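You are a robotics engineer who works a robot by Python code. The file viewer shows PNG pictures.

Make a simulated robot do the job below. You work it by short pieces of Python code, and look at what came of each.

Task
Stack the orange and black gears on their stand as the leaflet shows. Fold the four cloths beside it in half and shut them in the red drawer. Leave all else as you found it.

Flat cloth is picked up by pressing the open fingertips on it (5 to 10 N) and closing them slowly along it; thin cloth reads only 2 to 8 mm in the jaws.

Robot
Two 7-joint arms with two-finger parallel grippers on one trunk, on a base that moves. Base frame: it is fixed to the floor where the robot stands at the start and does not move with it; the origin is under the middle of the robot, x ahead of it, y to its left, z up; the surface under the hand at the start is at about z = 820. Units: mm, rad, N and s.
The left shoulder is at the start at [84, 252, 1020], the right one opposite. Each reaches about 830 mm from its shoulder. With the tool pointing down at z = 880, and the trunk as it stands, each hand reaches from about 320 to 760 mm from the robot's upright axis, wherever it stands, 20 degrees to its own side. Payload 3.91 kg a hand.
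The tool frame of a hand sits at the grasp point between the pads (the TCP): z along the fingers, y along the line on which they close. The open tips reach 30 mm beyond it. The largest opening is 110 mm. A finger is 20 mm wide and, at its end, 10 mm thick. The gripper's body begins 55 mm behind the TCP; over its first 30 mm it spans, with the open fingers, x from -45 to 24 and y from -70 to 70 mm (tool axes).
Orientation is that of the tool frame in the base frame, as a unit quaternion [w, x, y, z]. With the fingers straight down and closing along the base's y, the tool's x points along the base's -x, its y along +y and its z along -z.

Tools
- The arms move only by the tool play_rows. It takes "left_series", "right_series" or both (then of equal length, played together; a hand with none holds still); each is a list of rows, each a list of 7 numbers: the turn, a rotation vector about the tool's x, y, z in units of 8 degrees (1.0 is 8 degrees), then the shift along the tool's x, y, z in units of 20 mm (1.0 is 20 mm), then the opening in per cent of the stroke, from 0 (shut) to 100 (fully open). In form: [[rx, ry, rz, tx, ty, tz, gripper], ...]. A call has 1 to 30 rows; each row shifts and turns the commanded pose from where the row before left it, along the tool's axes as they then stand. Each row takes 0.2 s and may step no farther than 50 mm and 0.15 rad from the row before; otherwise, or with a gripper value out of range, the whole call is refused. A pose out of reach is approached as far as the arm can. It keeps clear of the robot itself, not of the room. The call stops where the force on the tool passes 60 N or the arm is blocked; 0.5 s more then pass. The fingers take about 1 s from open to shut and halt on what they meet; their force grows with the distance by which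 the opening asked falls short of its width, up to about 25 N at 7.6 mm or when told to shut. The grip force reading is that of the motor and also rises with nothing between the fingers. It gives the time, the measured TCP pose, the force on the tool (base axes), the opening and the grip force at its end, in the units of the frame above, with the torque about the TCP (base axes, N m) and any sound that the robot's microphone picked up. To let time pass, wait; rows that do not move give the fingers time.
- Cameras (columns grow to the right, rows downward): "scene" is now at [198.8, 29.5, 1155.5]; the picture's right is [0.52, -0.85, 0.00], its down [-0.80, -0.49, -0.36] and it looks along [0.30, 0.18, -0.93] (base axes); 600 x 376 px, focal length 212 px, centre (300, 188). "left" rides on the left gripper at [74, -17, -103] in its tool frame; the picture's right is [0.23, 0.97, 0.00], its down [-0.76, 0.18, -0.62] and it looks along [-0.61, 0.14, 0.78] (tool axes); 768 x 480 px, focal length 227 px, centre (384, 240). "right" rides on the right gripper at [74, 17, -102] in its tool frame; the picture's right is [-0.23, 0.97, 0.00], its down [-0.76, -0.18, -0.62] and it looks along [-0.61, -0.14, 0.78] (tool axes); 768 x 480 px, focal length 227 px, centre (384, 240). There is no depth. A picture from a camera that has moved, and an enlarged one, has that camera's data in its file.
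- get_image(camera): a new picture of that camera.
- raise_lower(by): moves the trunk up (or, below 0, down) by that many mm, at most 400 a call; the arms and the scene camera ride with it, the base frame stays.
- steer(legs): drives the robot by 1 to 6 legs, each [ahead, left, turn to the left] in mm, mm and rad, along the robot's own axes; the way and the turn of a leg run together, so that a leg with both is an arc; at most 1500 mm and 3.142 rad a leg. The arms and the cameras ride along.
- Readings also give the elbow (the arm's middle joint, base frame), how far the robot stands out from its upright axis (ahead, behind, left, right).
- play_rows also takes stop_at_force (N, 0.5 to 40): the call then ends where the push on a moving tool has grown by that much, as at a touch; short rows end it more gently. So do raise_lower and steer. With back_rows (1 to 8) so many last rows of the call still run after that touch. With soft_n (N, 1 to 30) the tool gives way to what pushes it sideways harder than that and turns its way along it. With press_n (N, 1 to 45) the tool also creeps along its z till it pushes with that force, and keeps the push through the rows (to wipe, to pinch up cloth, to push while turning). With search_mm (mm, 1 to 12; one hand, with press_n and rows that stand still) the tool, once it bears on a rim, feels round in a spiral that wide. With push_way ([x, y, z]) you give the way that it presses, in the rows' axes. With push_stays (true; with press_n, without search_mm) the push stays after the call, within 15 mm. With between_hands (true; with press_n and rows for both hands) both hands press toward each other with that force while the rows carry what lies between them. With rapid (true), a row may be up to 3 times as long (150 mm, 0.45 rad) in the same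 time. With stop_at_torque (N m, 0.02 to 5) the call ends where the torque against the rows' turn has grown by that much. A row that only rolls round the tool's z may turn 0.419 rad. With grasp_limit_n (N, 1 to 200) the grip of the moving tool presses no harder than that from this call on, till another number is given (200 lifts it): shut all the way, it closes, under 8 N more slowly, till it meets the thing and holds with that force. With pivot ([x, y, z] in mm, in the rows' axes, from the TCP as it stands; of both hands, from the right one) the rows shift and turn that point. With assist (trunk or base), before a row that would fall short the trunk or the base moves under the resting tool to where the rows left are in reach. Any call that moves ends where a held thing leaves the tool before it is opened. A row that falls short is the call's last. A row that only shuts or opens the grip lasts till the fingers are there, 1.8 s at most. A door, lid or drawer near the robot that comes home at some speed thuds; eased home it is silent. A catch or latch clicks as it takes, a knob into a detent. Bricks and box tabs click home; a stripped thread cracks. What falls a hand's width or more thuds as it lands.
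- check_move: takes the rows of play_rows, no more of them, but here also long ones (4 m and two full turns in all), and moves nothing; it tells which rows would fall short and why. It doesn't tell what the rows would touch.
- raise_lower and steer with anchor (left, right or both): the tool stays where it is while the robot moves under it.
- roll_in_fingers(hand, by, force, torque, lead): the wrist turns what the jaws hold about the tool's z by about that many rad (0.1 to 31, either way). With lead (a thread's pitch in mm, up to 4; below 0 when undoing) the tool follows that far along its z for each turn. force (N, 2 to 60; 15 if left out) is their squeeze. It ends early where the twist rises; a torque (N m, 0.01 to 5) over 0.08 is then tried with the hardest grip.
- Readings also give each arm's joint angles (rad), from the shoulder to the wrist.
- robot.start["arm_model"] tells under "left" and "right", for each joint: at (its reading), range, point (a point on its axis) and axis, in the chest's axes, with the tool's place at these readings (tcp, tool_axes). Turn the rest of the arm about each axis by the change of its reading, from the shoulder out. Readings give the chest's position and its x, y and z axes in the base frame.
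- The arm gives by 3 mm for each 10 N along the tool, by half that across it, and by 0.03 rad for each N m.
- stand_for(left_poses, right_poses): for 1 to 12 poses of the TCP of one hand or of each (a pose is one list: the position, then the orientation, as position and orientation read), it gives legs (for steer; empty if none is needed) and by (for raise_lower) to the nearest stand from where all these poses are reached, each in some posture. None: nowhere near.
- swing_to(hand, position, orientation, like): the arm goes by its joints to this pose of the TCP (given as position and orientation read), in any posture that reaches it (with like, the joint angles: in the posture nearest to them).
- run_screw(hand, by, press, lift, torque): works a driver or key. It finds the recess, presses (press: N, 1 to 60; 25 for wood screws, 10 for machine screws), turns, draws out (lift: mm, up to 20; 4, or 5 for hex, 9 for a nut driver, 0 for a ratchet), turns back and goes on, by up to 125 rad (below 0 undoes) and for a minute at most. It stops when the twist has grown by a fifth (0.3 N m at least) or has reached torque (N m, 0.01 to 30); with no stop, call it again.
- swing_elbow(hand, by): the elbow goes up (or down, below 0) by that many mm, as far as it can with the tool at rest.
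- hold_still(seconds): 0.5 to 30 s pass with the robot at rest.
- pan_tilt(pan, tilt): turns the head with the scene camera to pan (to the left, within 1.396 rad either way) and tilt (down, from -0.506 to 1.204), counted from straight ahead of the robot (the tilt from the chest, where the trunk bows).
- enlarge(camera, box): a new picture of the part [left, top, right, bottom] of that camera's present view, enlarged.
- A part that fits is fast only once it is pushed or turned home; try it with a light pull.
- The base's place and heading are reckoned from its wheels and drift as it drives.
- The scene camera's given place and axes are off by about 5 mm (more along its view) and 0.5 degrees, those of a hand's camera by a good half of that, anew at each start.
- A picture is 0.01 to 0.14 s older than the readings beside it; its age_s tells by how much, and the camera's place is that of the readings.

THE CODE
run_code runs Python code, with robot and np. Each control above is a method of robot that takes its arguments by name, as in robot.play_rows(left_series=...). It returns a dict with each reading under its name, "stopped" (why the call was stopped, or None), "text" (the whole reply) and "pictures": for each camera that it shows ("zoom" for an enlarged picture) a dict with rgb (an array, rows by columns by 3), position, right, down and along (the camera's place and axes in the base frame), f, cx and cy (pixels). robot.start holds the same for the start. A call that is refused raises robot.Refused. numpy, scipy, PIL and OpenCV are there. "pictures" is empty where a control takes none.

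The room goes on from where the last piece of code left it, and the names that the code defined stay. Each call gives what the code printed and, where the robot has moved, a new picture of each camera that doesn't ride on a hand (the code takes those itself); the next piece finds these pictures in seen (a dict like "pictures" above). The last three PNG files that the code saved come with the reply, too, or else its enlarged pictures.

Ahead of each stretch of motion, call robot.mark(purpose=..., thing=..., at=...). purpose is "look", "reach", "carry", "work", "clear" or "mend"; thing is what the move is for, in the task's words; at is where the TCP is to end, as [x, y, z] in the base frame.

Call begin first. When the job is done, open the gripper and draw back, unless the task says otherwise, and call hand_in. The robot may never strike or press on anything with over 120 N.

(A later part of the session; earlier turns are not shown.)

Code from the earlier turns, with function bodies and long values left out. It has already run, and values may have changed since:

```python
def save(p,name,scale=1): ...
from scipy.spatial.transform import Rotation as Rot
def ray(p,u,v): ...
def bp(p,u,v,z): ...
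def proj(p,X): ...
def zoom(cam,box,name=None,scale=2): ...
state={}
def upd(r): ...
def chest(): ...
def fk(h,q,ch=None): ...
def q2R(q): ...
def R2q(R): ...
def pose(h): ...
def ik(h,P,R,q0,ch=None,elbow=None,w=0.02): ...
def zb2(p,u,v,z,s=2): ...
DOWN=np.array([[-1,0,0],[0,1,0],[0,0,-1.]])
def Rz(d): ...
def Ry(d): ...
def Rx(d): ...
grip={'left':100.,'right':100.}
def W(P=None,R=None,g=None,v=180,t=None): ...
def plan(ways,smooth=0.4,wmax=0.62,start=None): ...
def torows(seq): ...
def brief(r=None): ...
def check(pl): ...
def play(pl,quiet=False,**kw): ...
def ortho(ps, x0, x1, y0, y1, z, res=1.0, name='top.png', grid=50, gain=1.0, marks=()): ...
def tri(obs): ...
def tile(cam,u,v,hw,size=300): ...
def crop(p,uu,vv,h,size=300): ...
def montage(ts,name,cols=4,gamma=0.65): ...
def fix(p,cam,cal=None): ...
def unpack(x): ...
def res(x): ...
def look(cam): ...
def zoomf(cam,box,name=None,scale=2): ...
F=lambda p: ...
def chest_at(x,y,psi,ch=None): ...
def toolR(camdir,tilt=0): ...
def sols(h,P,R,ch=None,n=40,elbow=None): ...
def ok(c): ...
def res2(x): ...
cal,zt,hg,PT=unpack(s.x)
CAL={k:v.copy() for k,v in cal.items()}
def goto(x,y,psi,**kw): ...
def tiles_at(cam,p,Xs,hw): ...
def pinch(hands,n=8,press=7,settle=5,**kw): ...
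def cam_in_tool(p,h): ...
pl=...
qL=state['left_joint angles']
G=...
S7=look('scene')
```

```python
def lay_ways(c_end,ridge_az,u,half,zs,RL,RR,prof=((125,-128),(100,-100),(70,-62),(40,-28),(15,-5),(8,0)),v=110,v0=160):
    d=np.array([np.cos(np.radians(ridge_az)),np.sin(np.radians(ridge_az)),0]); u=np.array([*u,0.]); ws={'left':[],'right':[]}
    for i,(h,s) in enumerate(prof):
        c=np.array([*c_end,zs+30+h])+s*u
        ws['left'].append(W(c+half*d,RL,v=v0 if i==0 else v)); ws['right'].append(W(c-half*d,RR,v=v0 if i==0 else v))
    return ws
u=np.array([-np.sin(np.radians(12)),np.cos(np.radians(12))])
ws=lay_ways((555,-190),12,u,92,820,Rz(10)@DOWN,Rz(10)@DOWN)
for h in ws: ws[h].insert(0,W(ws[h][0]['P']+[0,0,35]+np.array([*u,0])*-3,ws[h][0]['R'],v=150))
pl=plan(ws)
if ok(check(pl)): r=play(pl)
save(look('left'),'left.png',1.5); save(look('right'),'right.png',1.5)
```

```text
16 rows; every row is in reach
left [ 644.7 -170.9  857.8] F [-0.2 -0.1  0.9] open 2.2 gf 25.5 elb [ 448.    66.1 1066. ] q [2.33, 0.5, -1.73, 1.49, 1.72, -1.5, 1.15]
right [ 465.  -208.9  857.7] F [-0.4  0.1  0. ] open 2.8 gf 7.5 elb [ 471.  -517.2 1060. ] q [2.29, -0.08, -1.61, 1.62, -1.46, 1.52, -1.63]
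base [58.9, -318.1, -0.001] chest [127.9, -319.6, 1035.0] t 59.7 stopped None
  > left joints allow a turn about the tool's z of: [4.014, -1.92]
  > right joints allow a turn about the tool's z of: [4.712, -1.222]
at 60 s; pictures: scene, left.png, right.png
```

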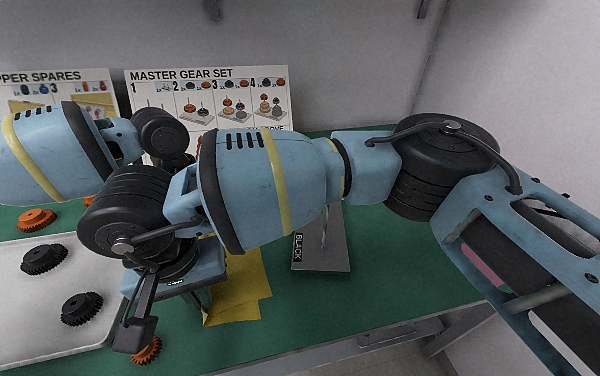

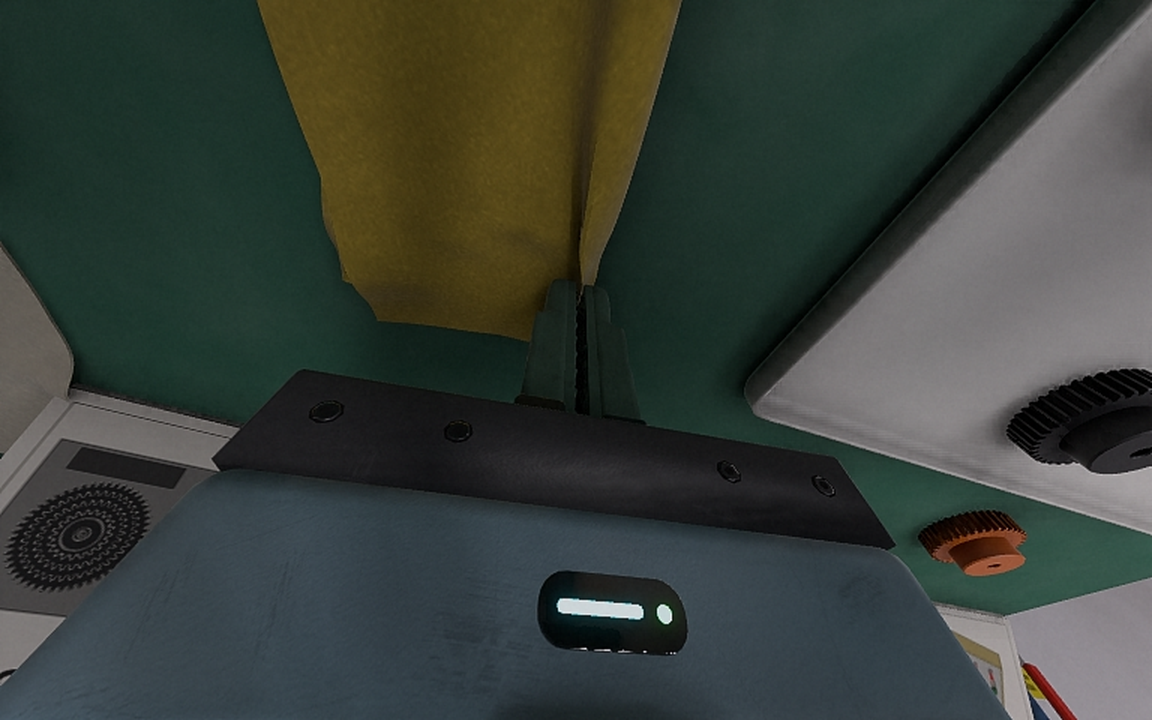

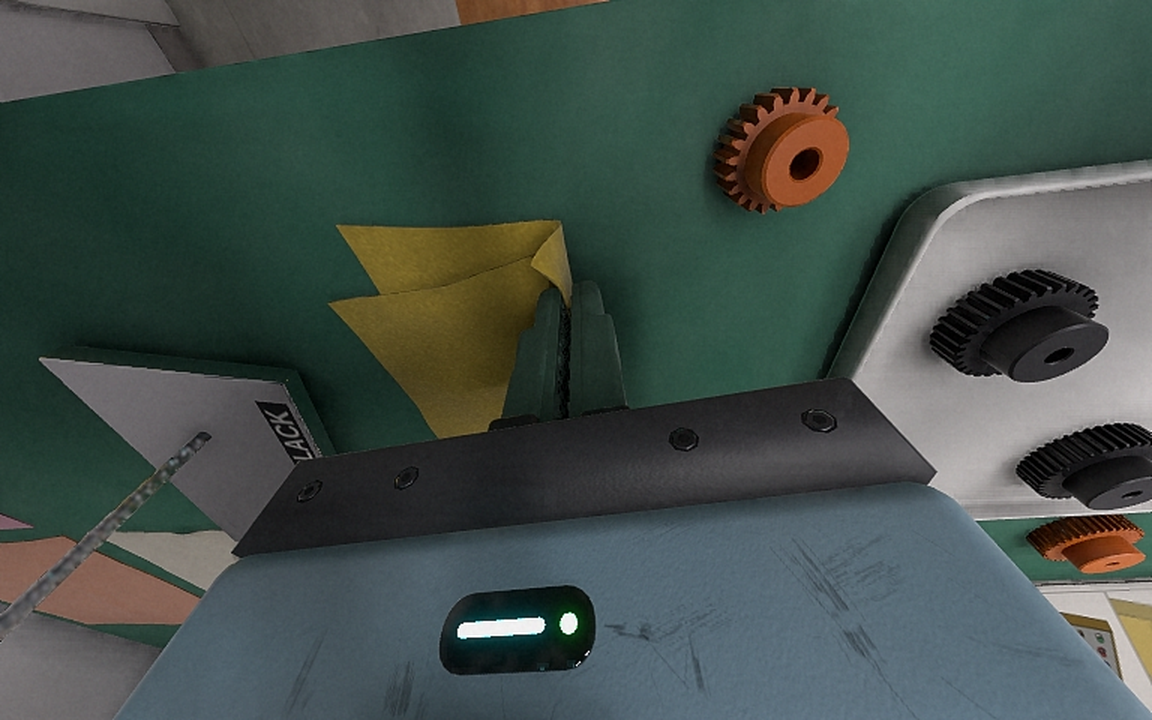

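```python
robot.mark(purpose="clear", thing="folded yellow cloth", at=[640,-150,960])
U=np.array([*u,0]); PLc,_=pose('left'); PRc,_=pose('right')
pl=plan({'left':[W(PLc+U*5+[0,0,2],g=25,t=0.6),W(PLc+U*18+[0,0,12],g=30,v=60),W(PLc+U*25+[0,0,100],g=40,v=160)],
         'right':[W(PRc+U*5+[0,0,2],g=25,t=0.6),W(PRc+U*18+[0,0,12],g=30,v=60),W(PRc+U*15+[0,0,100],g=40,v=160)]},smooth=0.2)
r=play(pl)
LC4=look('left'); RC4=look('right'); save(LC4,'left.png',1.5); save(RC4,'right.png',1.5)
```

```text
left [ 639.  -146.   958.1] F [-0.1 -0.1  0.1] open 45.1 gf 0.0 elb [ 431.9   80.1 1111. ] q [2.48, 0.55, -1.66, 1.47, 1.82, -1.67, 1.1]
right [ 461.9 -194.5  957.8] F [-0.3 -0.2 -0.3] open 44.8 gf 0.1 elb [ 458.9 -500.1 1109. ] q [2.43, -0.13, -1.45, 1.5, -1.32, 1.67, -1.66]
base [59.0, -318.1, -0.001] chest [128.1, -319.6, 1034.5] t 62.2 stopped None
  > left joints allow a turn about the tool's z of: [4.014, -1.92]
  > right joints allow a turn about the tool's z of: [4.712, -1.222]
at 62 s; pictures: scene, left.png, right.png
```

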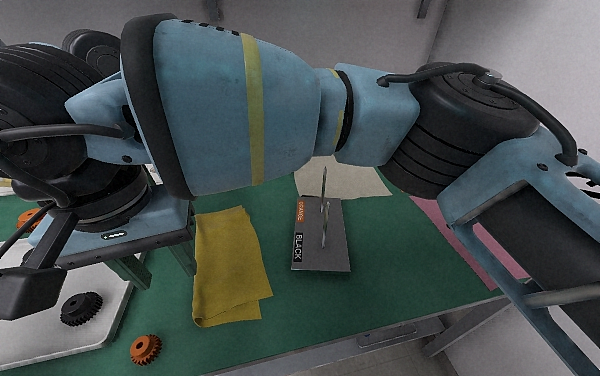

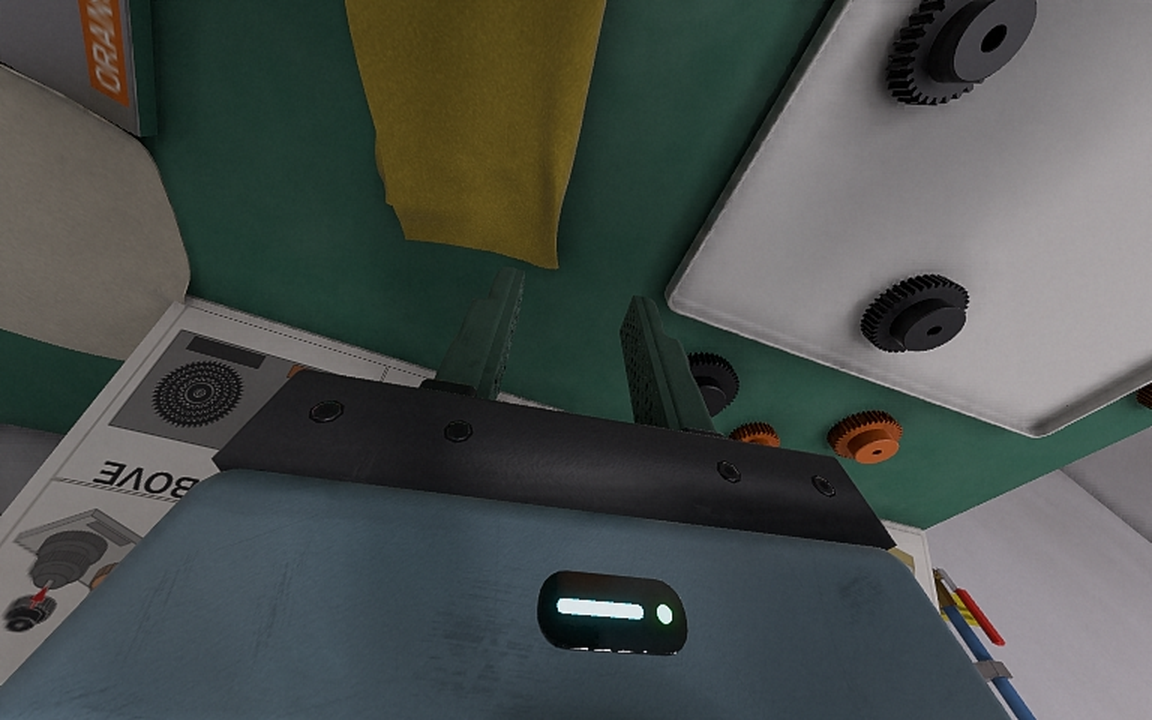

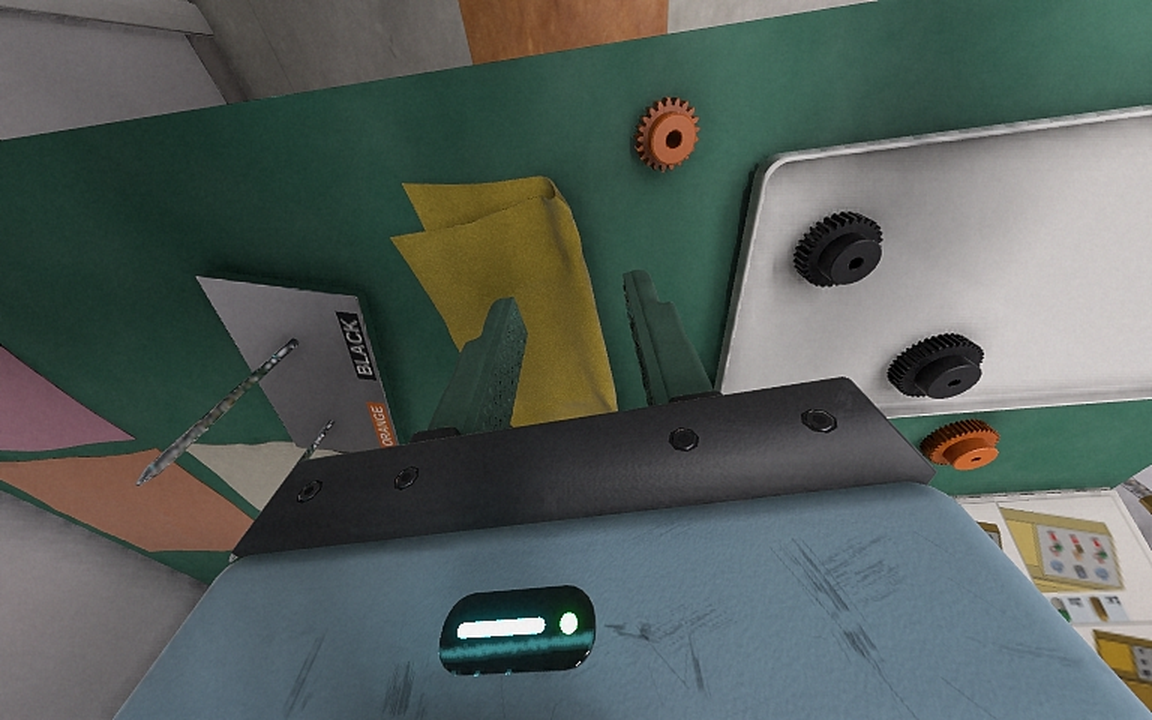

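```python
S8=look('scene')
zy=zoomf('scene',[130,195,350,333],'z1.png')
ortho([zy],390,720,-380,-120,823,res=0.4,gain=1.6)
ts=tiles_at('scene',S8,[PT['pc'],PT['tb'],PT['to'],PT['o4'],PT['b3']],20)+tiles_at('right',RC4,[PT['pc'],PT['tb'],PT['o4'],PT['b3']],30)+tiles_at('left',LC4,[PT['b2'],PT['o2'],PT['b3']],35)
M7=montage(ts,'m1.png')
```

```text
at 62 s; pictures: z1.png, top.png, m1.png
```

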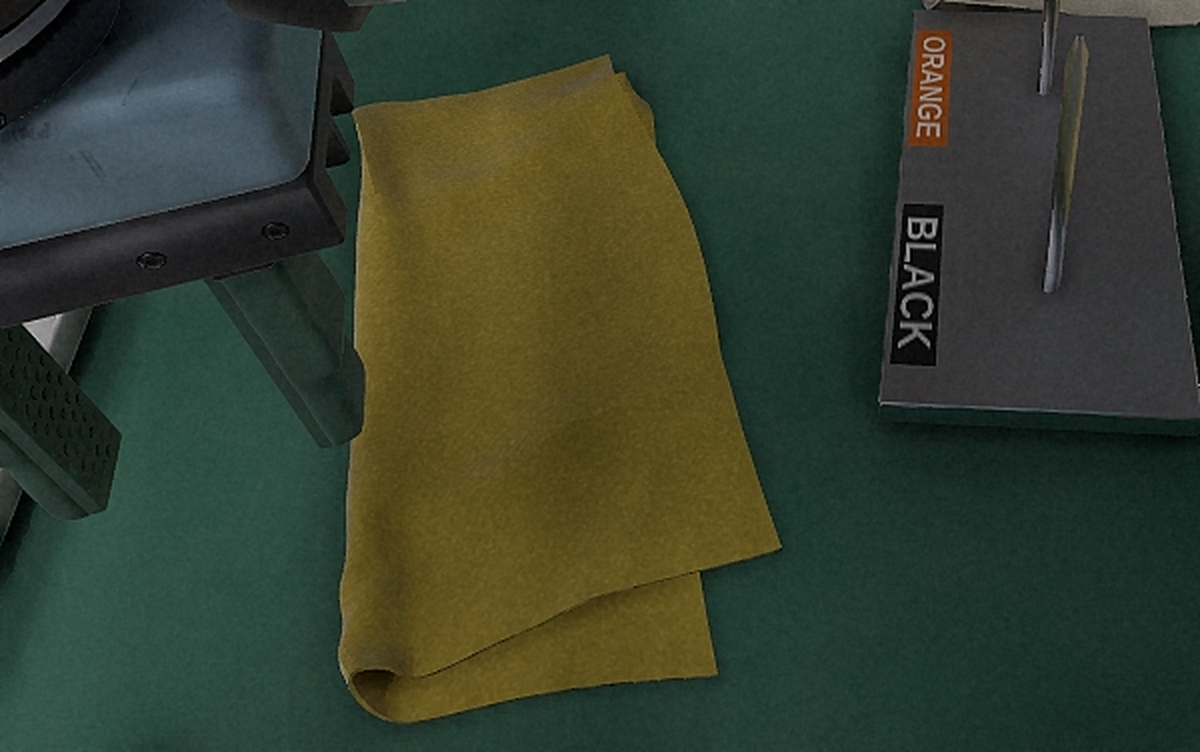

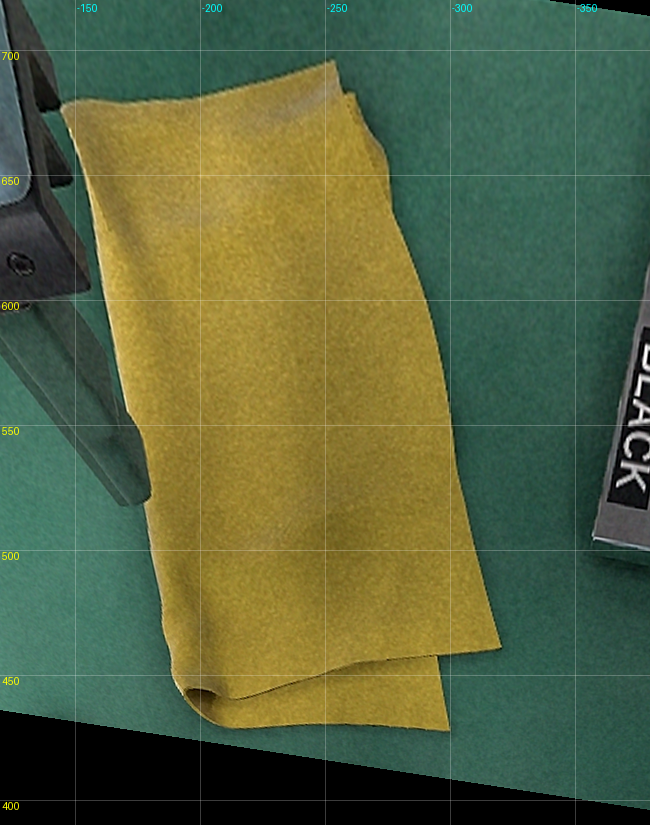

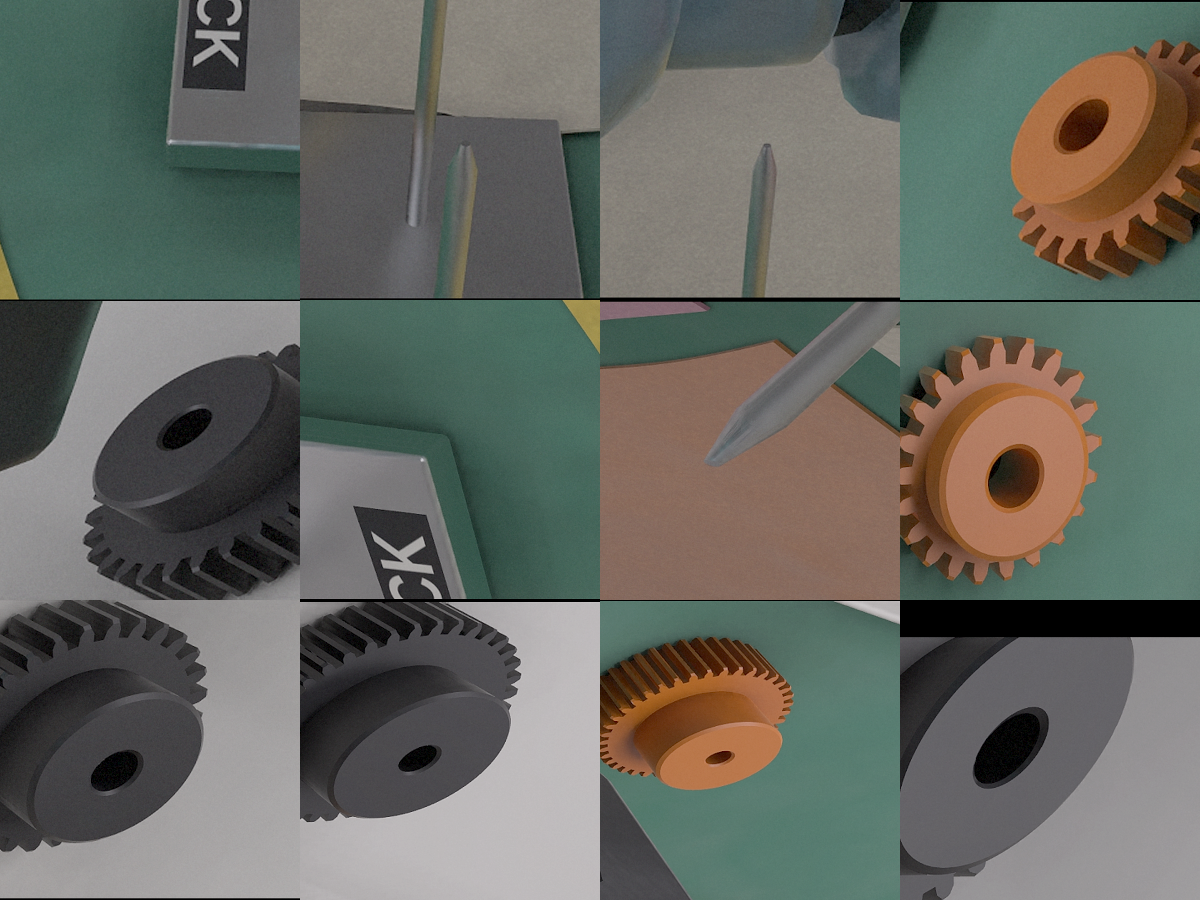

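```python
np.set_printoptions(precision=1,suppress=True)
ms=[('pc',0,169,143),('tb',1,466,145),('to',2,767,145),('o4',3,1084,125),('b3',4,185,427),('pc',5,423,459),('tb',6,712,462),('o4',7,1015,478),('b3',8,117,771),('b2',9,419,759),('o2',10,719,757),('b3',11,1011,747)]
A_,B_=[],[]
for n,i,uu,vv in ms:
    X=bp(M7[i],uu,vv,PT[n][2]); print(n,i,X,X-PT[n]); A_.append(PT[n][:2]); B_.append(X[:2])
def fit2d(A,B):
    A=np.array(A);B=np.array(B);a=A-A.mean(0);b=B-B.mean(0)
    th=np.arctan2((a[:,0]*b[:,1]-a[:,1]*b[:,0]).sum(),(a*b).sum()); R=Rz(np.degrees(th)); t=np.array([*B.mean(0),0])-R@np.array([*A.mean(0),0])
    return R,t,np.degrees(th)
Rd,td,th=fit2d(A_,B_); print(th,td)
PN={n:Rd@PT[n]+td for n in PT}
for n in PN: print(n,PN[n])
TILT=25; GP=np.array([-2,0,30.])   # tool point that lies on the gear's axis
def gpose(xy,ztip,camdir):
    R=toolR(camdir,TILT); return np.array([xy[0],xy[1],ztip])-R@GP,R
Pg,Rg=gpose(PN['o1'],839+55,-20)
pl=plan({'left':[W([625,-60,975],toolR(225,4),55),W([560,250,975],toolR(300,18),60),W(Pg+[0,0,25],toolR(335,24),60),W(Pg,Rg,60,v=100)],
         'right':[W([450,-250,1005],Rz(8)@DOWN),W([410,-480,1010],Rz(-10)@DOWN),W([400,-620,1010],Rz(-20)@DOWN),W([400,-630,1010])]},wmax=0.72)
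c=check(pl)
```

```text
pc 0 [ 500.1 -356.9  831.4] [ 1.1 -4.9  0. ]
tb 1 [ 537.2 -425.4  960. ] [ 1.  -3.8  0. ]
to 2 [ 636.2 -445.7  960. ] [ 1.6 -5.   0. ]
o4 3 [ 411.2 -137.3  848.8] [ 3.1 -4.5  0. ]
b3 4 [484.8 -13.8 852. ] [ 3.8 -4.2  0. ]
pc 5 [ 500.8 -359.1  831.4] [ 1.9 -7.1  0. ]
tb 6 [ 539.2 -430.5  960. ] [ 3. -9.  0.]
o4 7 [ 411.6 -137.8  848.8] [ 3.4 -5.   0. ]
b3 8 [484.9 -14.  852. ] [ 3.9 -4.3  0. ]
b2 9 [595.2 114.  851.7] [ 4.9 -4.4  0. ]
o2 10 [713.2 209.5 848.7] [ 7.1 -6.2  0. ]
b3 11 [483.1 -15.5 852. ] [ 2.1 -5.9  0. ]
-0.3433859967406235 [ 4.  -2.2  0. ]
b1 [727.6  12.5 848.7]
b2 [595.1 112.6 851.7]
b3 [485.  -14.8 852. ]
b4 [368.4 255.6 848.7]
o1 [536.1 416.1 848.8]
o2 [711.5 209.2 848.7]
o3 [766.3 114.7 848.7]
o4 [ 411.4 -137.5  848.8]
pc [ 500.9 -357.2  831.4]
tb [ 537.8 -427.   960. ]
tc [331.3 452.8 819. ]
to [ 636.  -446.7  960. ]
yNL [ 400.6 -417.7  820.8]
yNR [ 408.2 -668.4  820.8]
22 rows; every row is in reach
at 62 s; pictures: scene
```

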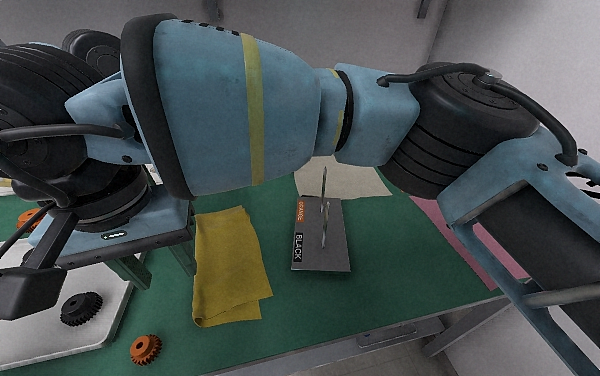

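```python
robot.mark(purpose="reach", thing="largest orange gear", at=gpose(PN['o1'],839,-20)[0].round().tolist())
pl=plan({'left':[W([625,-60,975],toolR(225,4),55),W([560,250,975],toolR(300,18),60),W(Pg+[0,0,25],toolR(335,24),60),W(Pg,Rg,60,v=100)],
         'right':[W([450,-250,1005],Rz(8)@DOWN),W([430,-480,1010],Rz(-10)@DOWN),W([435,-590,1010],Rz(-20)@DOWN),W([440,-600,1010])]},wmax=0.72)
r=play(pl)
LC=look('left'); save(LC,'left.png',1.5)
T=fix(tile('left',*proj(LC,PN['o1']),50,size=800),'left'); M=montage([T],'m1.png',cols=1)
```

```text
left [526.2 419.4 920.5] F [ 0.9 -0.1 -0.6] open 65.2 gf 0.1 elb [ 210.9  258.9 1040.9] q [2.48, 1.46, -1.67, 0.9, 1.81, -1.48, 2.25]
right [ 440.3 -599.5 1009.8] F [-0.5 -0.4 -0.5] open 44.8 gf 0.0 elb [ 311.9 -855.1 1080. ] q [2.44, 1.09, -1.26, 2.2, -1.13, 1.93, -1.59]
base [59.0, -318.1, -0.001] chest [128.2, -319.4, 1034.7] t 67.0 stopped None
  > left joints allow a turn about the tool's z of: [5.236, -0.698]
  > right joints allow a turn about the tool's z of: [4.712, -1.396]
at 67 s; pictures: scene, left.png, m1.png
```

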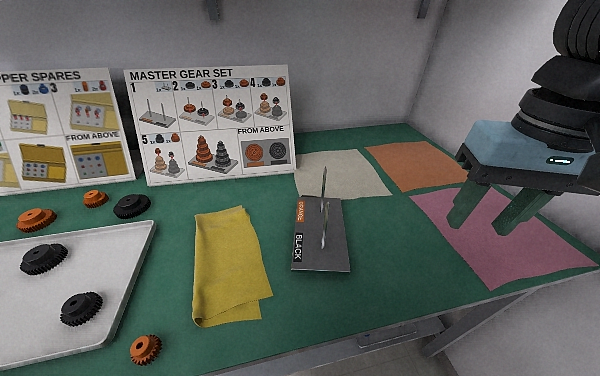

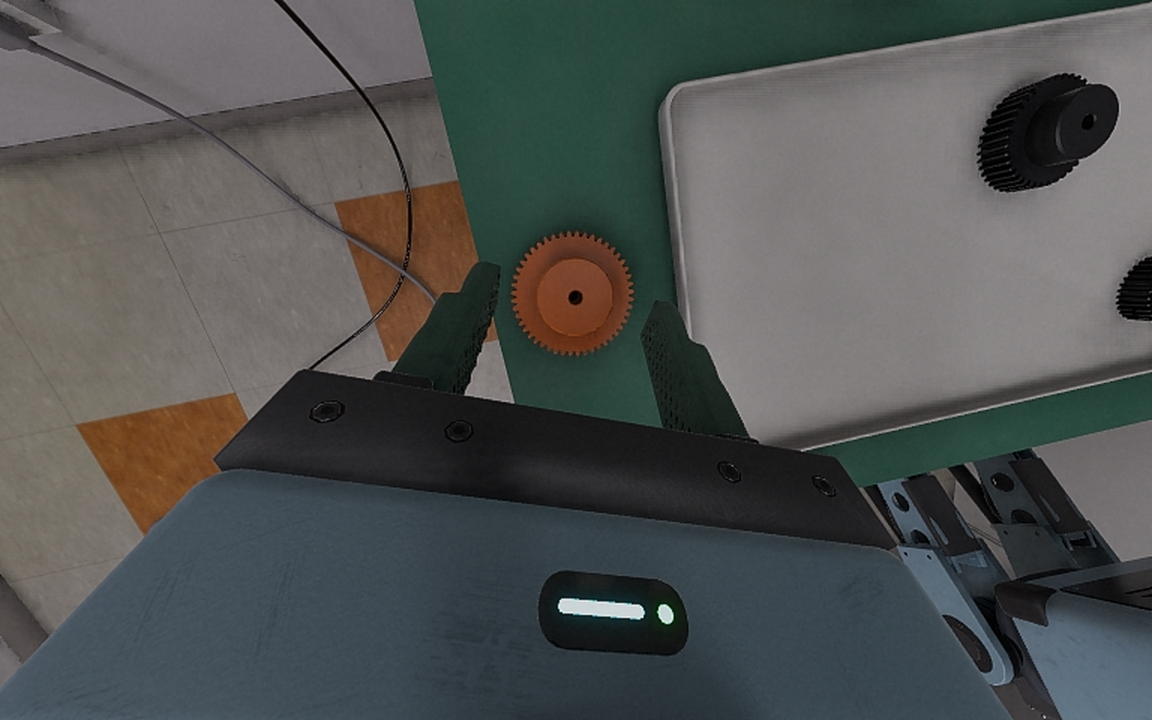

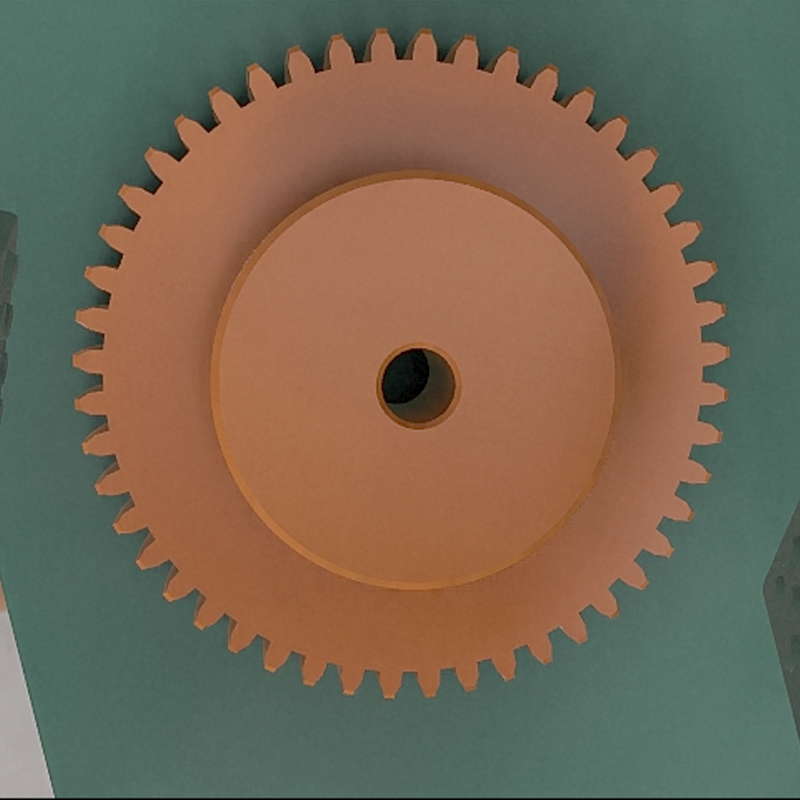

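```python
X=bp(M[0],418,386,849); print(X,X-PN['o1'])
print('outer',np.linalg.norm(bp(M[0],73,358,834)-bp(M[0],730,353,834)),'hub',np.linalg.norm(bp(M[0],211,378,848)-bp(M[0],622,384,848)),'bore',np.linalg.norm(bp(M[0],381,386,848.5)-bp(M[0],456,386,848.5)),'disc centre',bp(M[0],402,362,834))
# trunk as seen from here
for uv in [(865,487),(950,470),(1030,450),(900,548)]:
    o,d=ray(LC,uv[0]/1.5,uv[1]/1.5); t=(-318+100-o[1])/d[1]; print('trunk ray at y=+100',o+t*d, 'at y=-100',o+(-418-o[1])/d[1]*d)
zoom('left',[540,270,768,480],'z1.png',1.5)
P,R=gpose(X,839,-20)
r=play(plan({'left':[W(P+[0,0,20],R,54,v=120),W(P,R,54,v=50)]},smooth=0.2))
if abs(state['left_force'][2])<8:
    r=upd(robot.play_rows(left_series=[[0,0,0,0,0,0,0]])); grip['left']=0; brief(r)
LC=look('left'); T=fix(tile('left',*proj(LC,X),70,size=800),'left'); M=montage([T],'m1.png',cols=1)
```

```text
[537.3 414.1 849. ] [ 1.2 -2.1  0.2]
outer 74.52812992584873 hub 43.710529339641546 bore 7.960533147098853 disc centre [539.  414.3 834. ]
trunk ray at y=+100 [  -6.6 -218.   426.2] at y=-100 [-179.5 -418.   235.7]
trunk ray at y=+100 [ 132.8 -218.   575.6] at y=-100 [   3.  -418.   431.3]
trunk ray at y=+100 [ 221.4 -218.   663.2] at y=-100 [ 118.9 -418.   546. ]
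trunk ray at y=+100 [ -91.7 -218.   514.9] at y=-100 [-290.8 -418.   351.8]
left [527.7 418.  867.3] F [ 1.  -0.2 -0.8] open 60.2 gf 0.1 elb [ 205.7  261.1 1029.1] q [2.34, 1.48, -1.71, 0.93, 1.91, -1.34, 2.21]
right [ 440.1 -599.3 1009.8] F [ 0.  -0.2  0.1] open 44.8 gf 0.1 elb [ 312.  -853.9 1080.1] q [2.44, 1.09, -1.26, 2.2, -1.13, 1.93, -1.59]
base [58.9, -318.1, -0.001] chest [128.1, -319.5, 1034.7] t 68.4 stopped None
  > left joints allow a turn about the tool's z of: [5.236, -0.698]
left [527.3 418.  867.2] F [ 0.7 -0.1 -0.7] open 43.4 gf 25.0 elb [ 204.  261. 1029.] q [2.34, 1.49, -1.71, 0.94, 1.92, -1.33, 2.21]
right [ 440.  -599.3 1009.8] F [ 0.  -0.1  0.1] open 44.8 gf 0.1 elb [ 312.  -853.9 1080.1] q [2.44, 1.09, -1.26, 2.2, -1.13, 1.93, -1.59]
base [58.9, -318.1, -0.001] chest [128.1, -319.5, 1034.7] t 69.4 stopped None
  > left_mean force: [0.99, -0.27, -0.66]
  > right_mean force: [-0.1, -0.22, 0.1]
  > left joints allow a turn about the tool's z of: [5.236, -0.698]
at 69 s; pictures: scene, z1.png, m1.png
```

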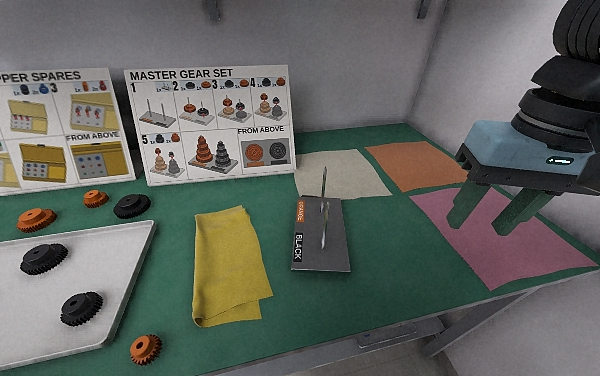

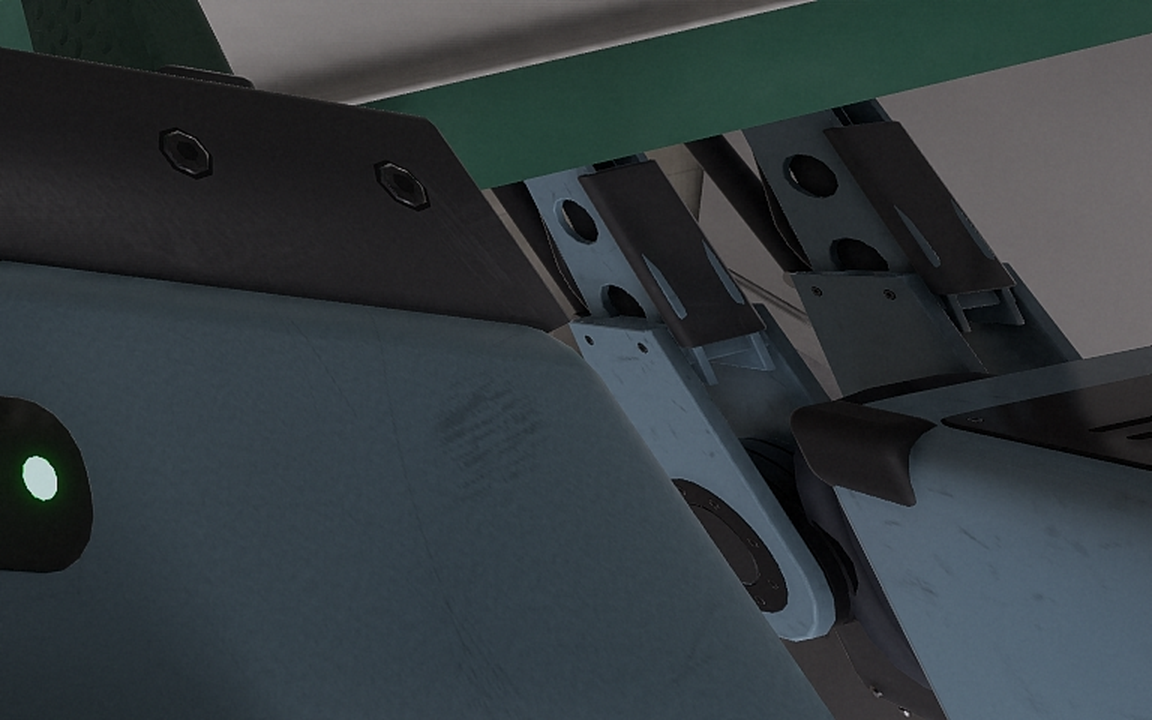

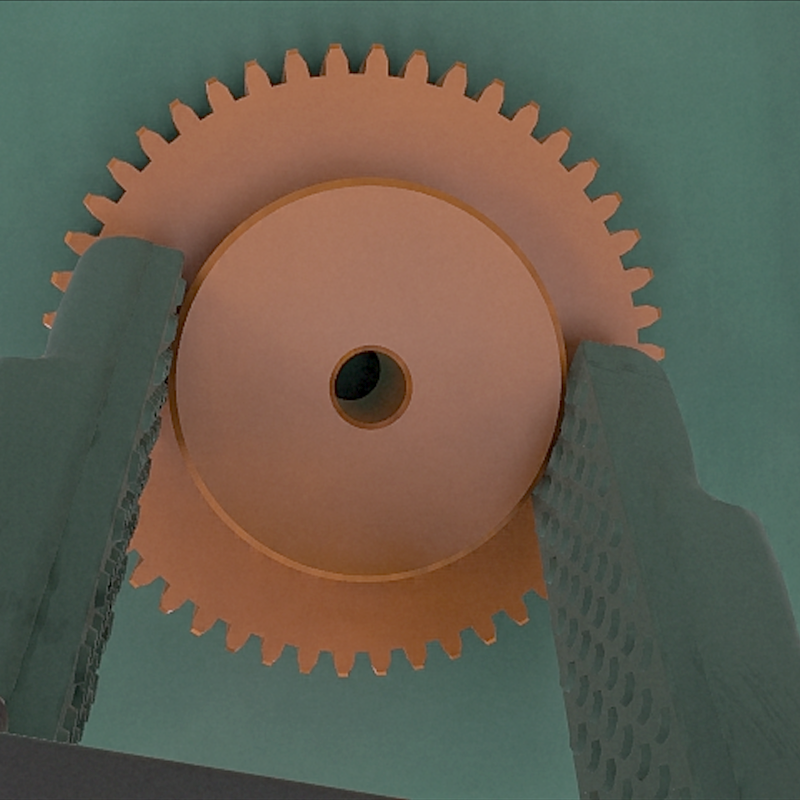

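```python
def hole_in_tool(pic,uv,ztop):
    P,R=pose('left'); X=bp(pic,*uv,ztop); return R.T@(X-P), R.T@np.array([0,0,1.])
H0,UP0=hole_in_tool(M[0],(371,387),849); print(H0,UP0, 'hub',np.linalg.norm(bp(M[0],170,378,848)-bp(M[0],567,378,848)))
PIN={'o':PN['to'].copy(),'b':PN['tb'].copy()}
CD=-101; DIRC=np.array([np.cos(np.radians(CD)),np.sin(np.radians(CD)),0])
def carry_to(pin,back,via=None,lift=70):
    P0,R0=pose('left'); Pv,Rv=gpose(PIN[pin]-back*DIRC,992,CD)
    a0=np.degrees(np.arctan2(R0[1,0],R0[0,0])); mid=(P0+Pv)/2+(np.array([25,0,0]) if via is None else via); mid[2]=985
    ws=[W(P0+[0,0,25],R0,v=90),W(P0+(mid-P0)*0.15*np.array([1,1,0])+[0,0,lift],toolR(a0+0.08*(CD-a0),TILT),v=180),W(mid,toolR((a0+CD)/2,TILT),v=225),W(Pv,Rv,v=210)]
    pl=plan({'left':ws},wmax=0.7)
    if ok(check(pl)): return play(pl)
robot.mark(purpose="carry", thing="largest orange gear, onto the orange pin", at=gpose(PIN['o'],851,CD)[0].round().tolist())
carry_to('o',55)
LC=look('left'); save(LC,'left.png',1.5)
P,R=pose('left')
M=montage([fix(tile('left',*proj(LC,P+R@H0),45,size=600),'left'),fix(tile('left',*proj(LC,PIN['o']),20,size=600),'left')],'m1.png',cols=2)
```

```text
[ 2.5 -3.1 21.3] [ 0.4  0.  -0.9] hub 43.2451267428978
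23 rows; every row is in reach
left [ 647.  -382.6 1018.8] F [ 0.7  0.  -1.5] open 43.4 gf 25.1 elb [ 462.9  -79.  1126.1] q [2.48, 0.06, -1.57, 0.97, 2.13, -1.47, 2.33]
right [ 440.2 -599.6 1009. ] F [-0.2 -0.2 -0.5] open 44.8 gf 0.1 elb [ 310.  -854.9 1083.1] q [2.46, 1.1, -1.29, 2.2, -1.12, 1.91, -1.6]
base [58.9, -318.1, -0.001] chest [128.1, -319.4, 1034.8] t 74.4 stopped None
  > left joints allow a turn about the tool's z of: [5.411, -0.698]
at 74 s; pictures: scene, left.png, m1.png
```

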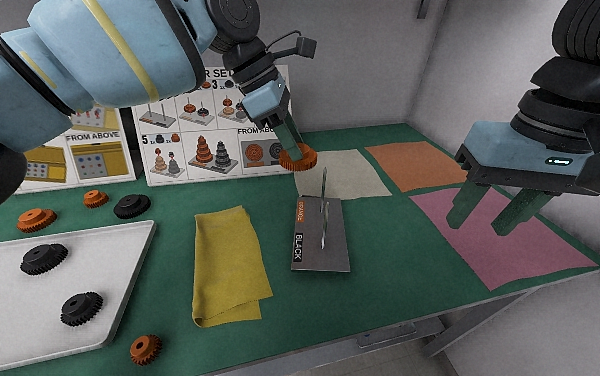

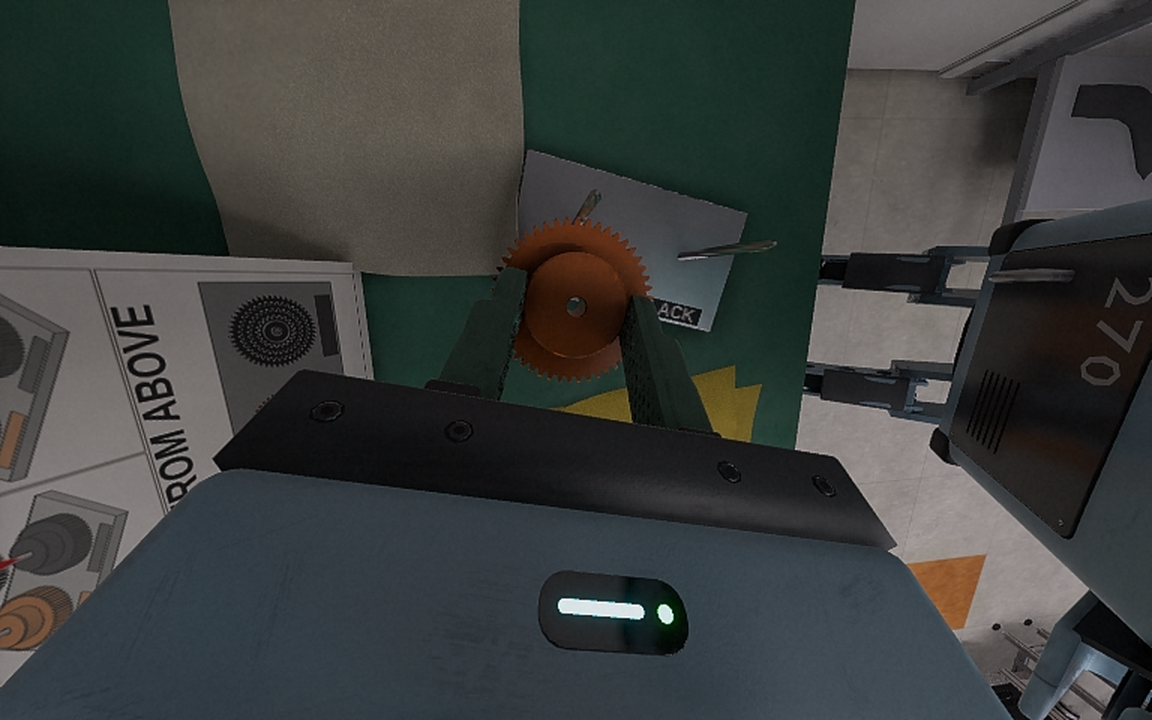

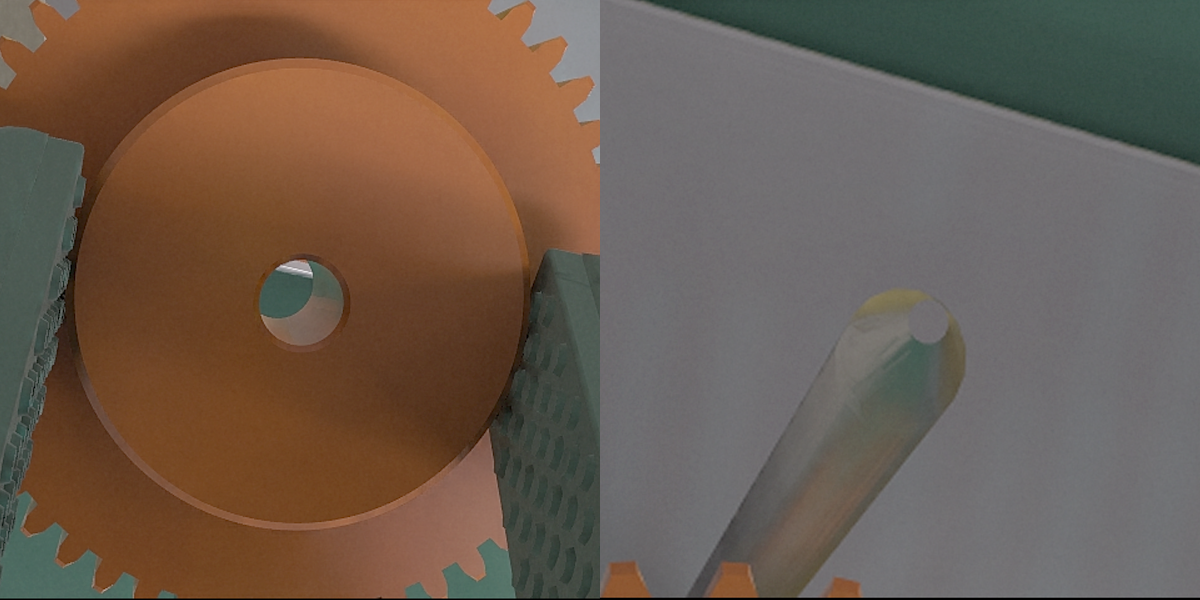

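```python
np.set_printoptions(precision=2,suppress=True)
tipo=bp(M[1],929,321,960); print('orange tip',tipo)
print('pred top',proj(M[0],P+R@H0),'pred bottom',proj(M[0],P+R@(H0-30*UP0)),'up now',R@UP0)
print('pred pin at -40',proj(M[1],tipo-[0,0,40]),proj(M[1],tipo-[0,0,10]),proj(M[1],tipo-[0,0,50]))
Mo=M
M=montage([fix(tile('left',*proj(LC,X_),18,size=400),'left') for X_ in (PIN['b'],PIN['b']-[0,0,129],PN['pc'])]+tiles_at('scene',look('scene'),[PIN['o']+[0,20,10]],30)[:0],'m1.png',cols=3)
raw=robot.get_image(camera='left')['pictures']['left']; rt=cam_in_tool(raw,'left'); ct=cam_in_tool(LC,'left')
for nm,c_ in(('raw',rt),('cal',ct)):
    ys=[]
    for uv in [(327,412),(458,431),(729,471),(824,486)]:
        o,d=ray(c_,uv[0]/1.5,uv[1]/1.5); ys.append(o+d*(24-o[0])/d[0])
    o,d=ray(c_,*proj(LC,P+R@H0)); print(nm,np.array(ys).round(1).tolist(),o+d*(21.3-o[2])/d[2])
zs_=zoomf('scene',[270,135,350,185],'z1.png')
```

```text
orange tip [ 634.54 -445.8   960.  ]
pred top [300. 300.] pred bottom [276.07 276.15] up now [ 0.   -0.01  1.  ]
pred pin at -40 [826.94 467.69] [899.52 363.71] [807.07 496.16]
raw [[24.0, -46.9, -64.1], [24.0, -26.2, -64.1], [24.0, 24.5, -64.1], [24.0, 45.2, -64.4]] [ 4.71 -1.21 21.3 ]
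cal [[24.0, -46.8, -66.1], [24.0, -27.0, -65.8], [24.0, 21.9, -65.1], [24.0, 42.0, -65.1]] [ 2.57 -3.08 21.3 ]
at 74 s; pictures: m1.png, z1.png
```

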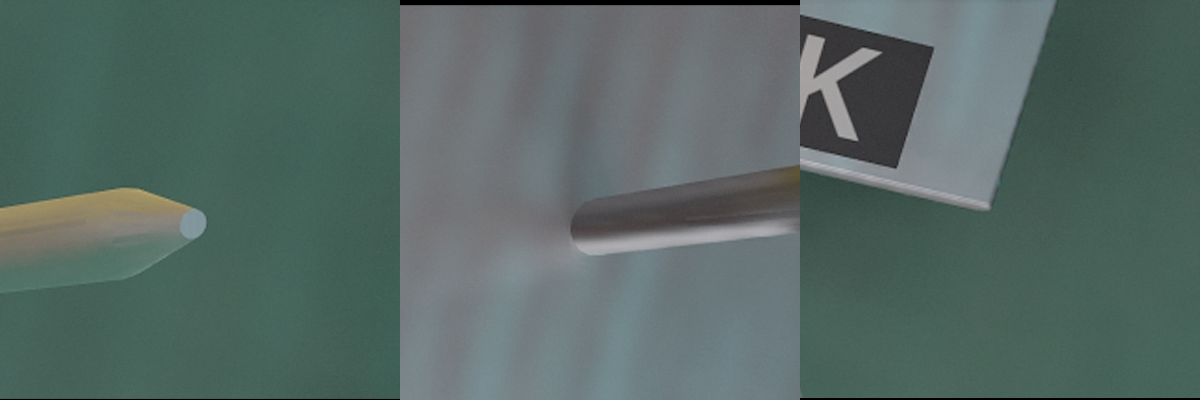

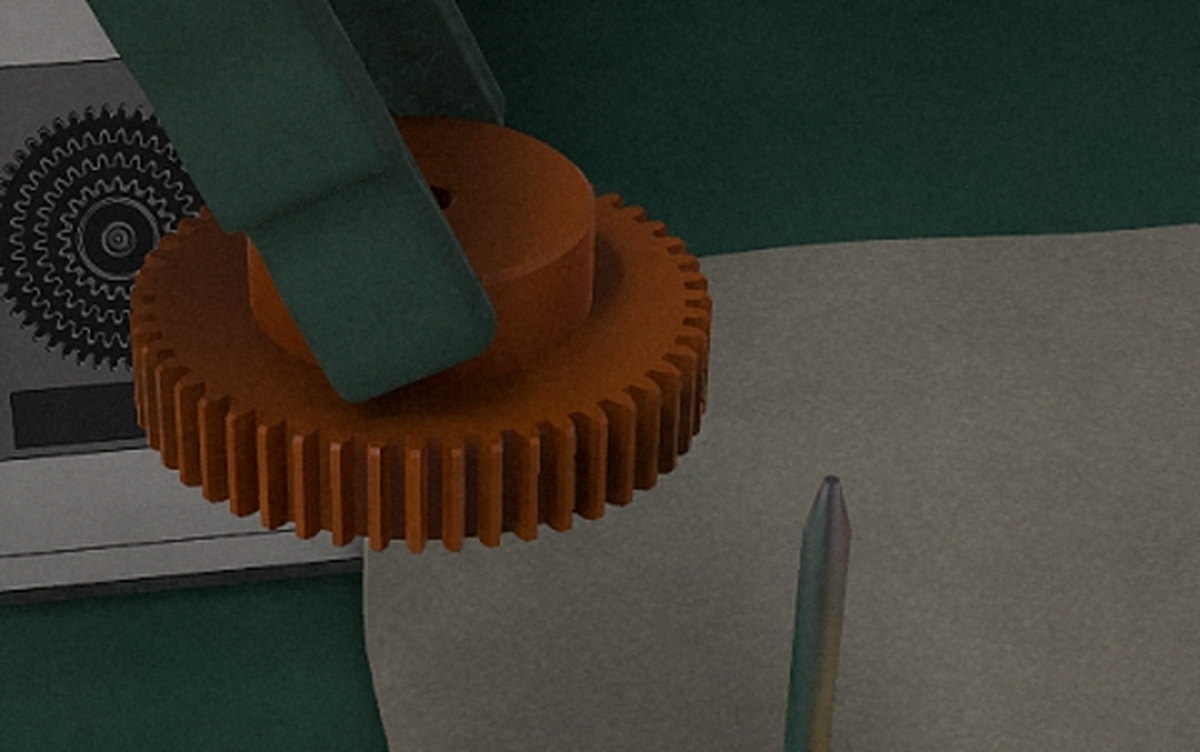

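```python
def unfix(q,cam):
    c=CAL[cam]; A2=np.array([q['right'],q['down'],q['along']]).T; A=A2@Rot.from_rotvec(np.radians(c[3:])).as_matrix().T
    p=dict(q); p['position']=q['position']-A@c[:3]; p['right'],p['down'],p['along']=A.T; return p
Mo=[unfix(m,'left') for m in Mo]; Mb=[unfix(m,'left') for m in M]
CAL['left']=np.array([1.0,0.2,0.1,0,0,0]); Mo=[fix(m,'left') for m in Mo]; Mb=[fix(m,'left') for m in Mb]
for zt_ in (957,960,963):
    a=bp(Mo[1],929,321,zt_); b=bp(Mb[0],193,224,zt_); f=bp(Mb[1],598,227,zt_-129)
    print(zt_,a,b,'spacing',np.linalg.norm(a-b),'foot',f, 'orange axis',bp(Mo[1],741,585,zt_-65), proj(Mo[1],a-[0,0,60]),proj(Mo[1],a-[0,0,80]))
# bore: hub diameter gives depth
for zt_ in (1001,1002,1003,1004,1005):
    t=bp(Mo[0],301.5,302.5,zt_); print(zt_,t,'hub',np.linalg.norm(bp(Mo[0],74,300,zt_-.8)-bp(Mo[0],528,300,zt_-.8)),'bottom',bp(Mo[0],278,284,zt_-30),R.T@(t-P))
print('scene: tip',bp(zs_,831/2,479/2,960))
o,d=ray(zs_,831/2,479/2); print(tri([(zs_,831/2,479/2),(Mo[1],929,321)]), tri([(zs_,428/2,196/2),(Mo[0],301.5,302.5)]))
```

```text
957 [ 629.95 -448.01  957.  ] [ 530.94 -426.27  957.  ] spacing 101.36206804286881 foot [ 531.1  -424.86  828.  ] orange axis [ 632.31 -444.59  892.  ] [785.14 520.72] [752.   566.63]
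960 [ 630.41 -447.37  960.  ] [ 533.02 -425.99  960.  ] spacing 99.71794771240884 foot [ 532.32 -424.71  831.  ] orange axis [ 632.63 -444.16  895.  ] [783.37 523.17] [749.99 569.41]
963 [ 630.88 -446.74  963.  ] [ 535.09 -425.71  963.  ] spacing 98.07382738194887 foot [ 533.54 -424.55  834.  ] orange axis [ 632.94 -443.74  898.  ] [781.56 525.69] [747.94 572.26]
1001 [ 644.33 -395.3  1001.  ] hub 42.577440965566865 bottom [ 643.9  -394.43  971.  ] [ 4.31  0.05 21.6 ]
1002 [ 644.43 -395.4  1002.  ] hub 42.277078936561054 bottom [ 643.99 -394.51  972.  ] [ 4.8  -0.06 20.73]
1003 [ 644.53 -395.49 1003.  ] hub 41.976716907555236 bottom [ 644.08 -394.6   973.  ] [ 5.29 -0.17 19.85]
1004 [ 644.64 -395.59 1004.  ] hub 41.676354878549425 bottom [ 644.17 -394.68  974.  ] [ 5.78 -0.29 18.97]
1005 [ 644.74 -395.69 1005.  ] hub 41.375992849543614 bottom [ 644.26 -394.77  975.  ] [ 6.26 -0.4  18.1 ]
scene: tip [ 635.9  -445.34  960.  ]
(array([ 631.19, -445.27,  963.51]), [1.4, 1.4]) (array([ 644.69, -393.94, 1002.03]), [1.5, 1.5])
at 74 s; pictures: none, as the robot has not moved
```

```python
np.set_printoptions(precision=1,suppress=True)
F0=np.array(state['left_force'])
Pt=P+np.array([-13.7,-52.6,0]); Rt=R
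r=play(plan({'left':[W(Pt+[0,0,-2],Rt,v=110),W(Pt+[0,0,-7],Rt,v=40)]},smooth=0.3),quiet=True); print(np.array(state['left_position'])-Pt)
r=play(plan({'left':[W(Pt+[0,0,-50],Rt,v=25)]},smooth=0.2),stop_at_force=5)
print('dF',np.array(state['left_force'])-F0,state['left_torque'],np.array(state['left_position'])-Pt)
LC=look('left'); P_,R_=pose('left')
montage([tile('left',*proj(LC,P_+R_@np.array([4.8,0,20.7])),45,size=600),tile('scene',322,175,25,size=600)],'m1.png',cols=2);
```

```text
[ 0.7 -0.6 -6.2]
left [ 633.2 -435.   969. ] F [ 1.8 -0.5 -0.7] open 43.4 gf 25.4 elb [ 467.  -109.9 1103.1] q [2.42, -0.03, -1.6, 0.99, 2.09, -1.35, 2.4]
right [ 440.5 -599.9 1009.1] F [ 0.3 -0.1  0.1] open 44.8 gf 0.1 elb [ 310.  -854.9 1083.1] q [2.47, 1.1, -1.29, 2.2, -1.12, 1.92, -1.6]
base [59.0, -318.1, -0.001] chest [128.4, -319.5, 1034.3] t 78.0 stopped None
  > left joints allow a turn about the tool's z of: [5.411, -0.698]
dF [ 1.1 -0.5  0.8] [-0.07, -0.07, 0.02] [ -0.1   0.2 -49.8]
at 78 s; pictures: scene, m1.png
```

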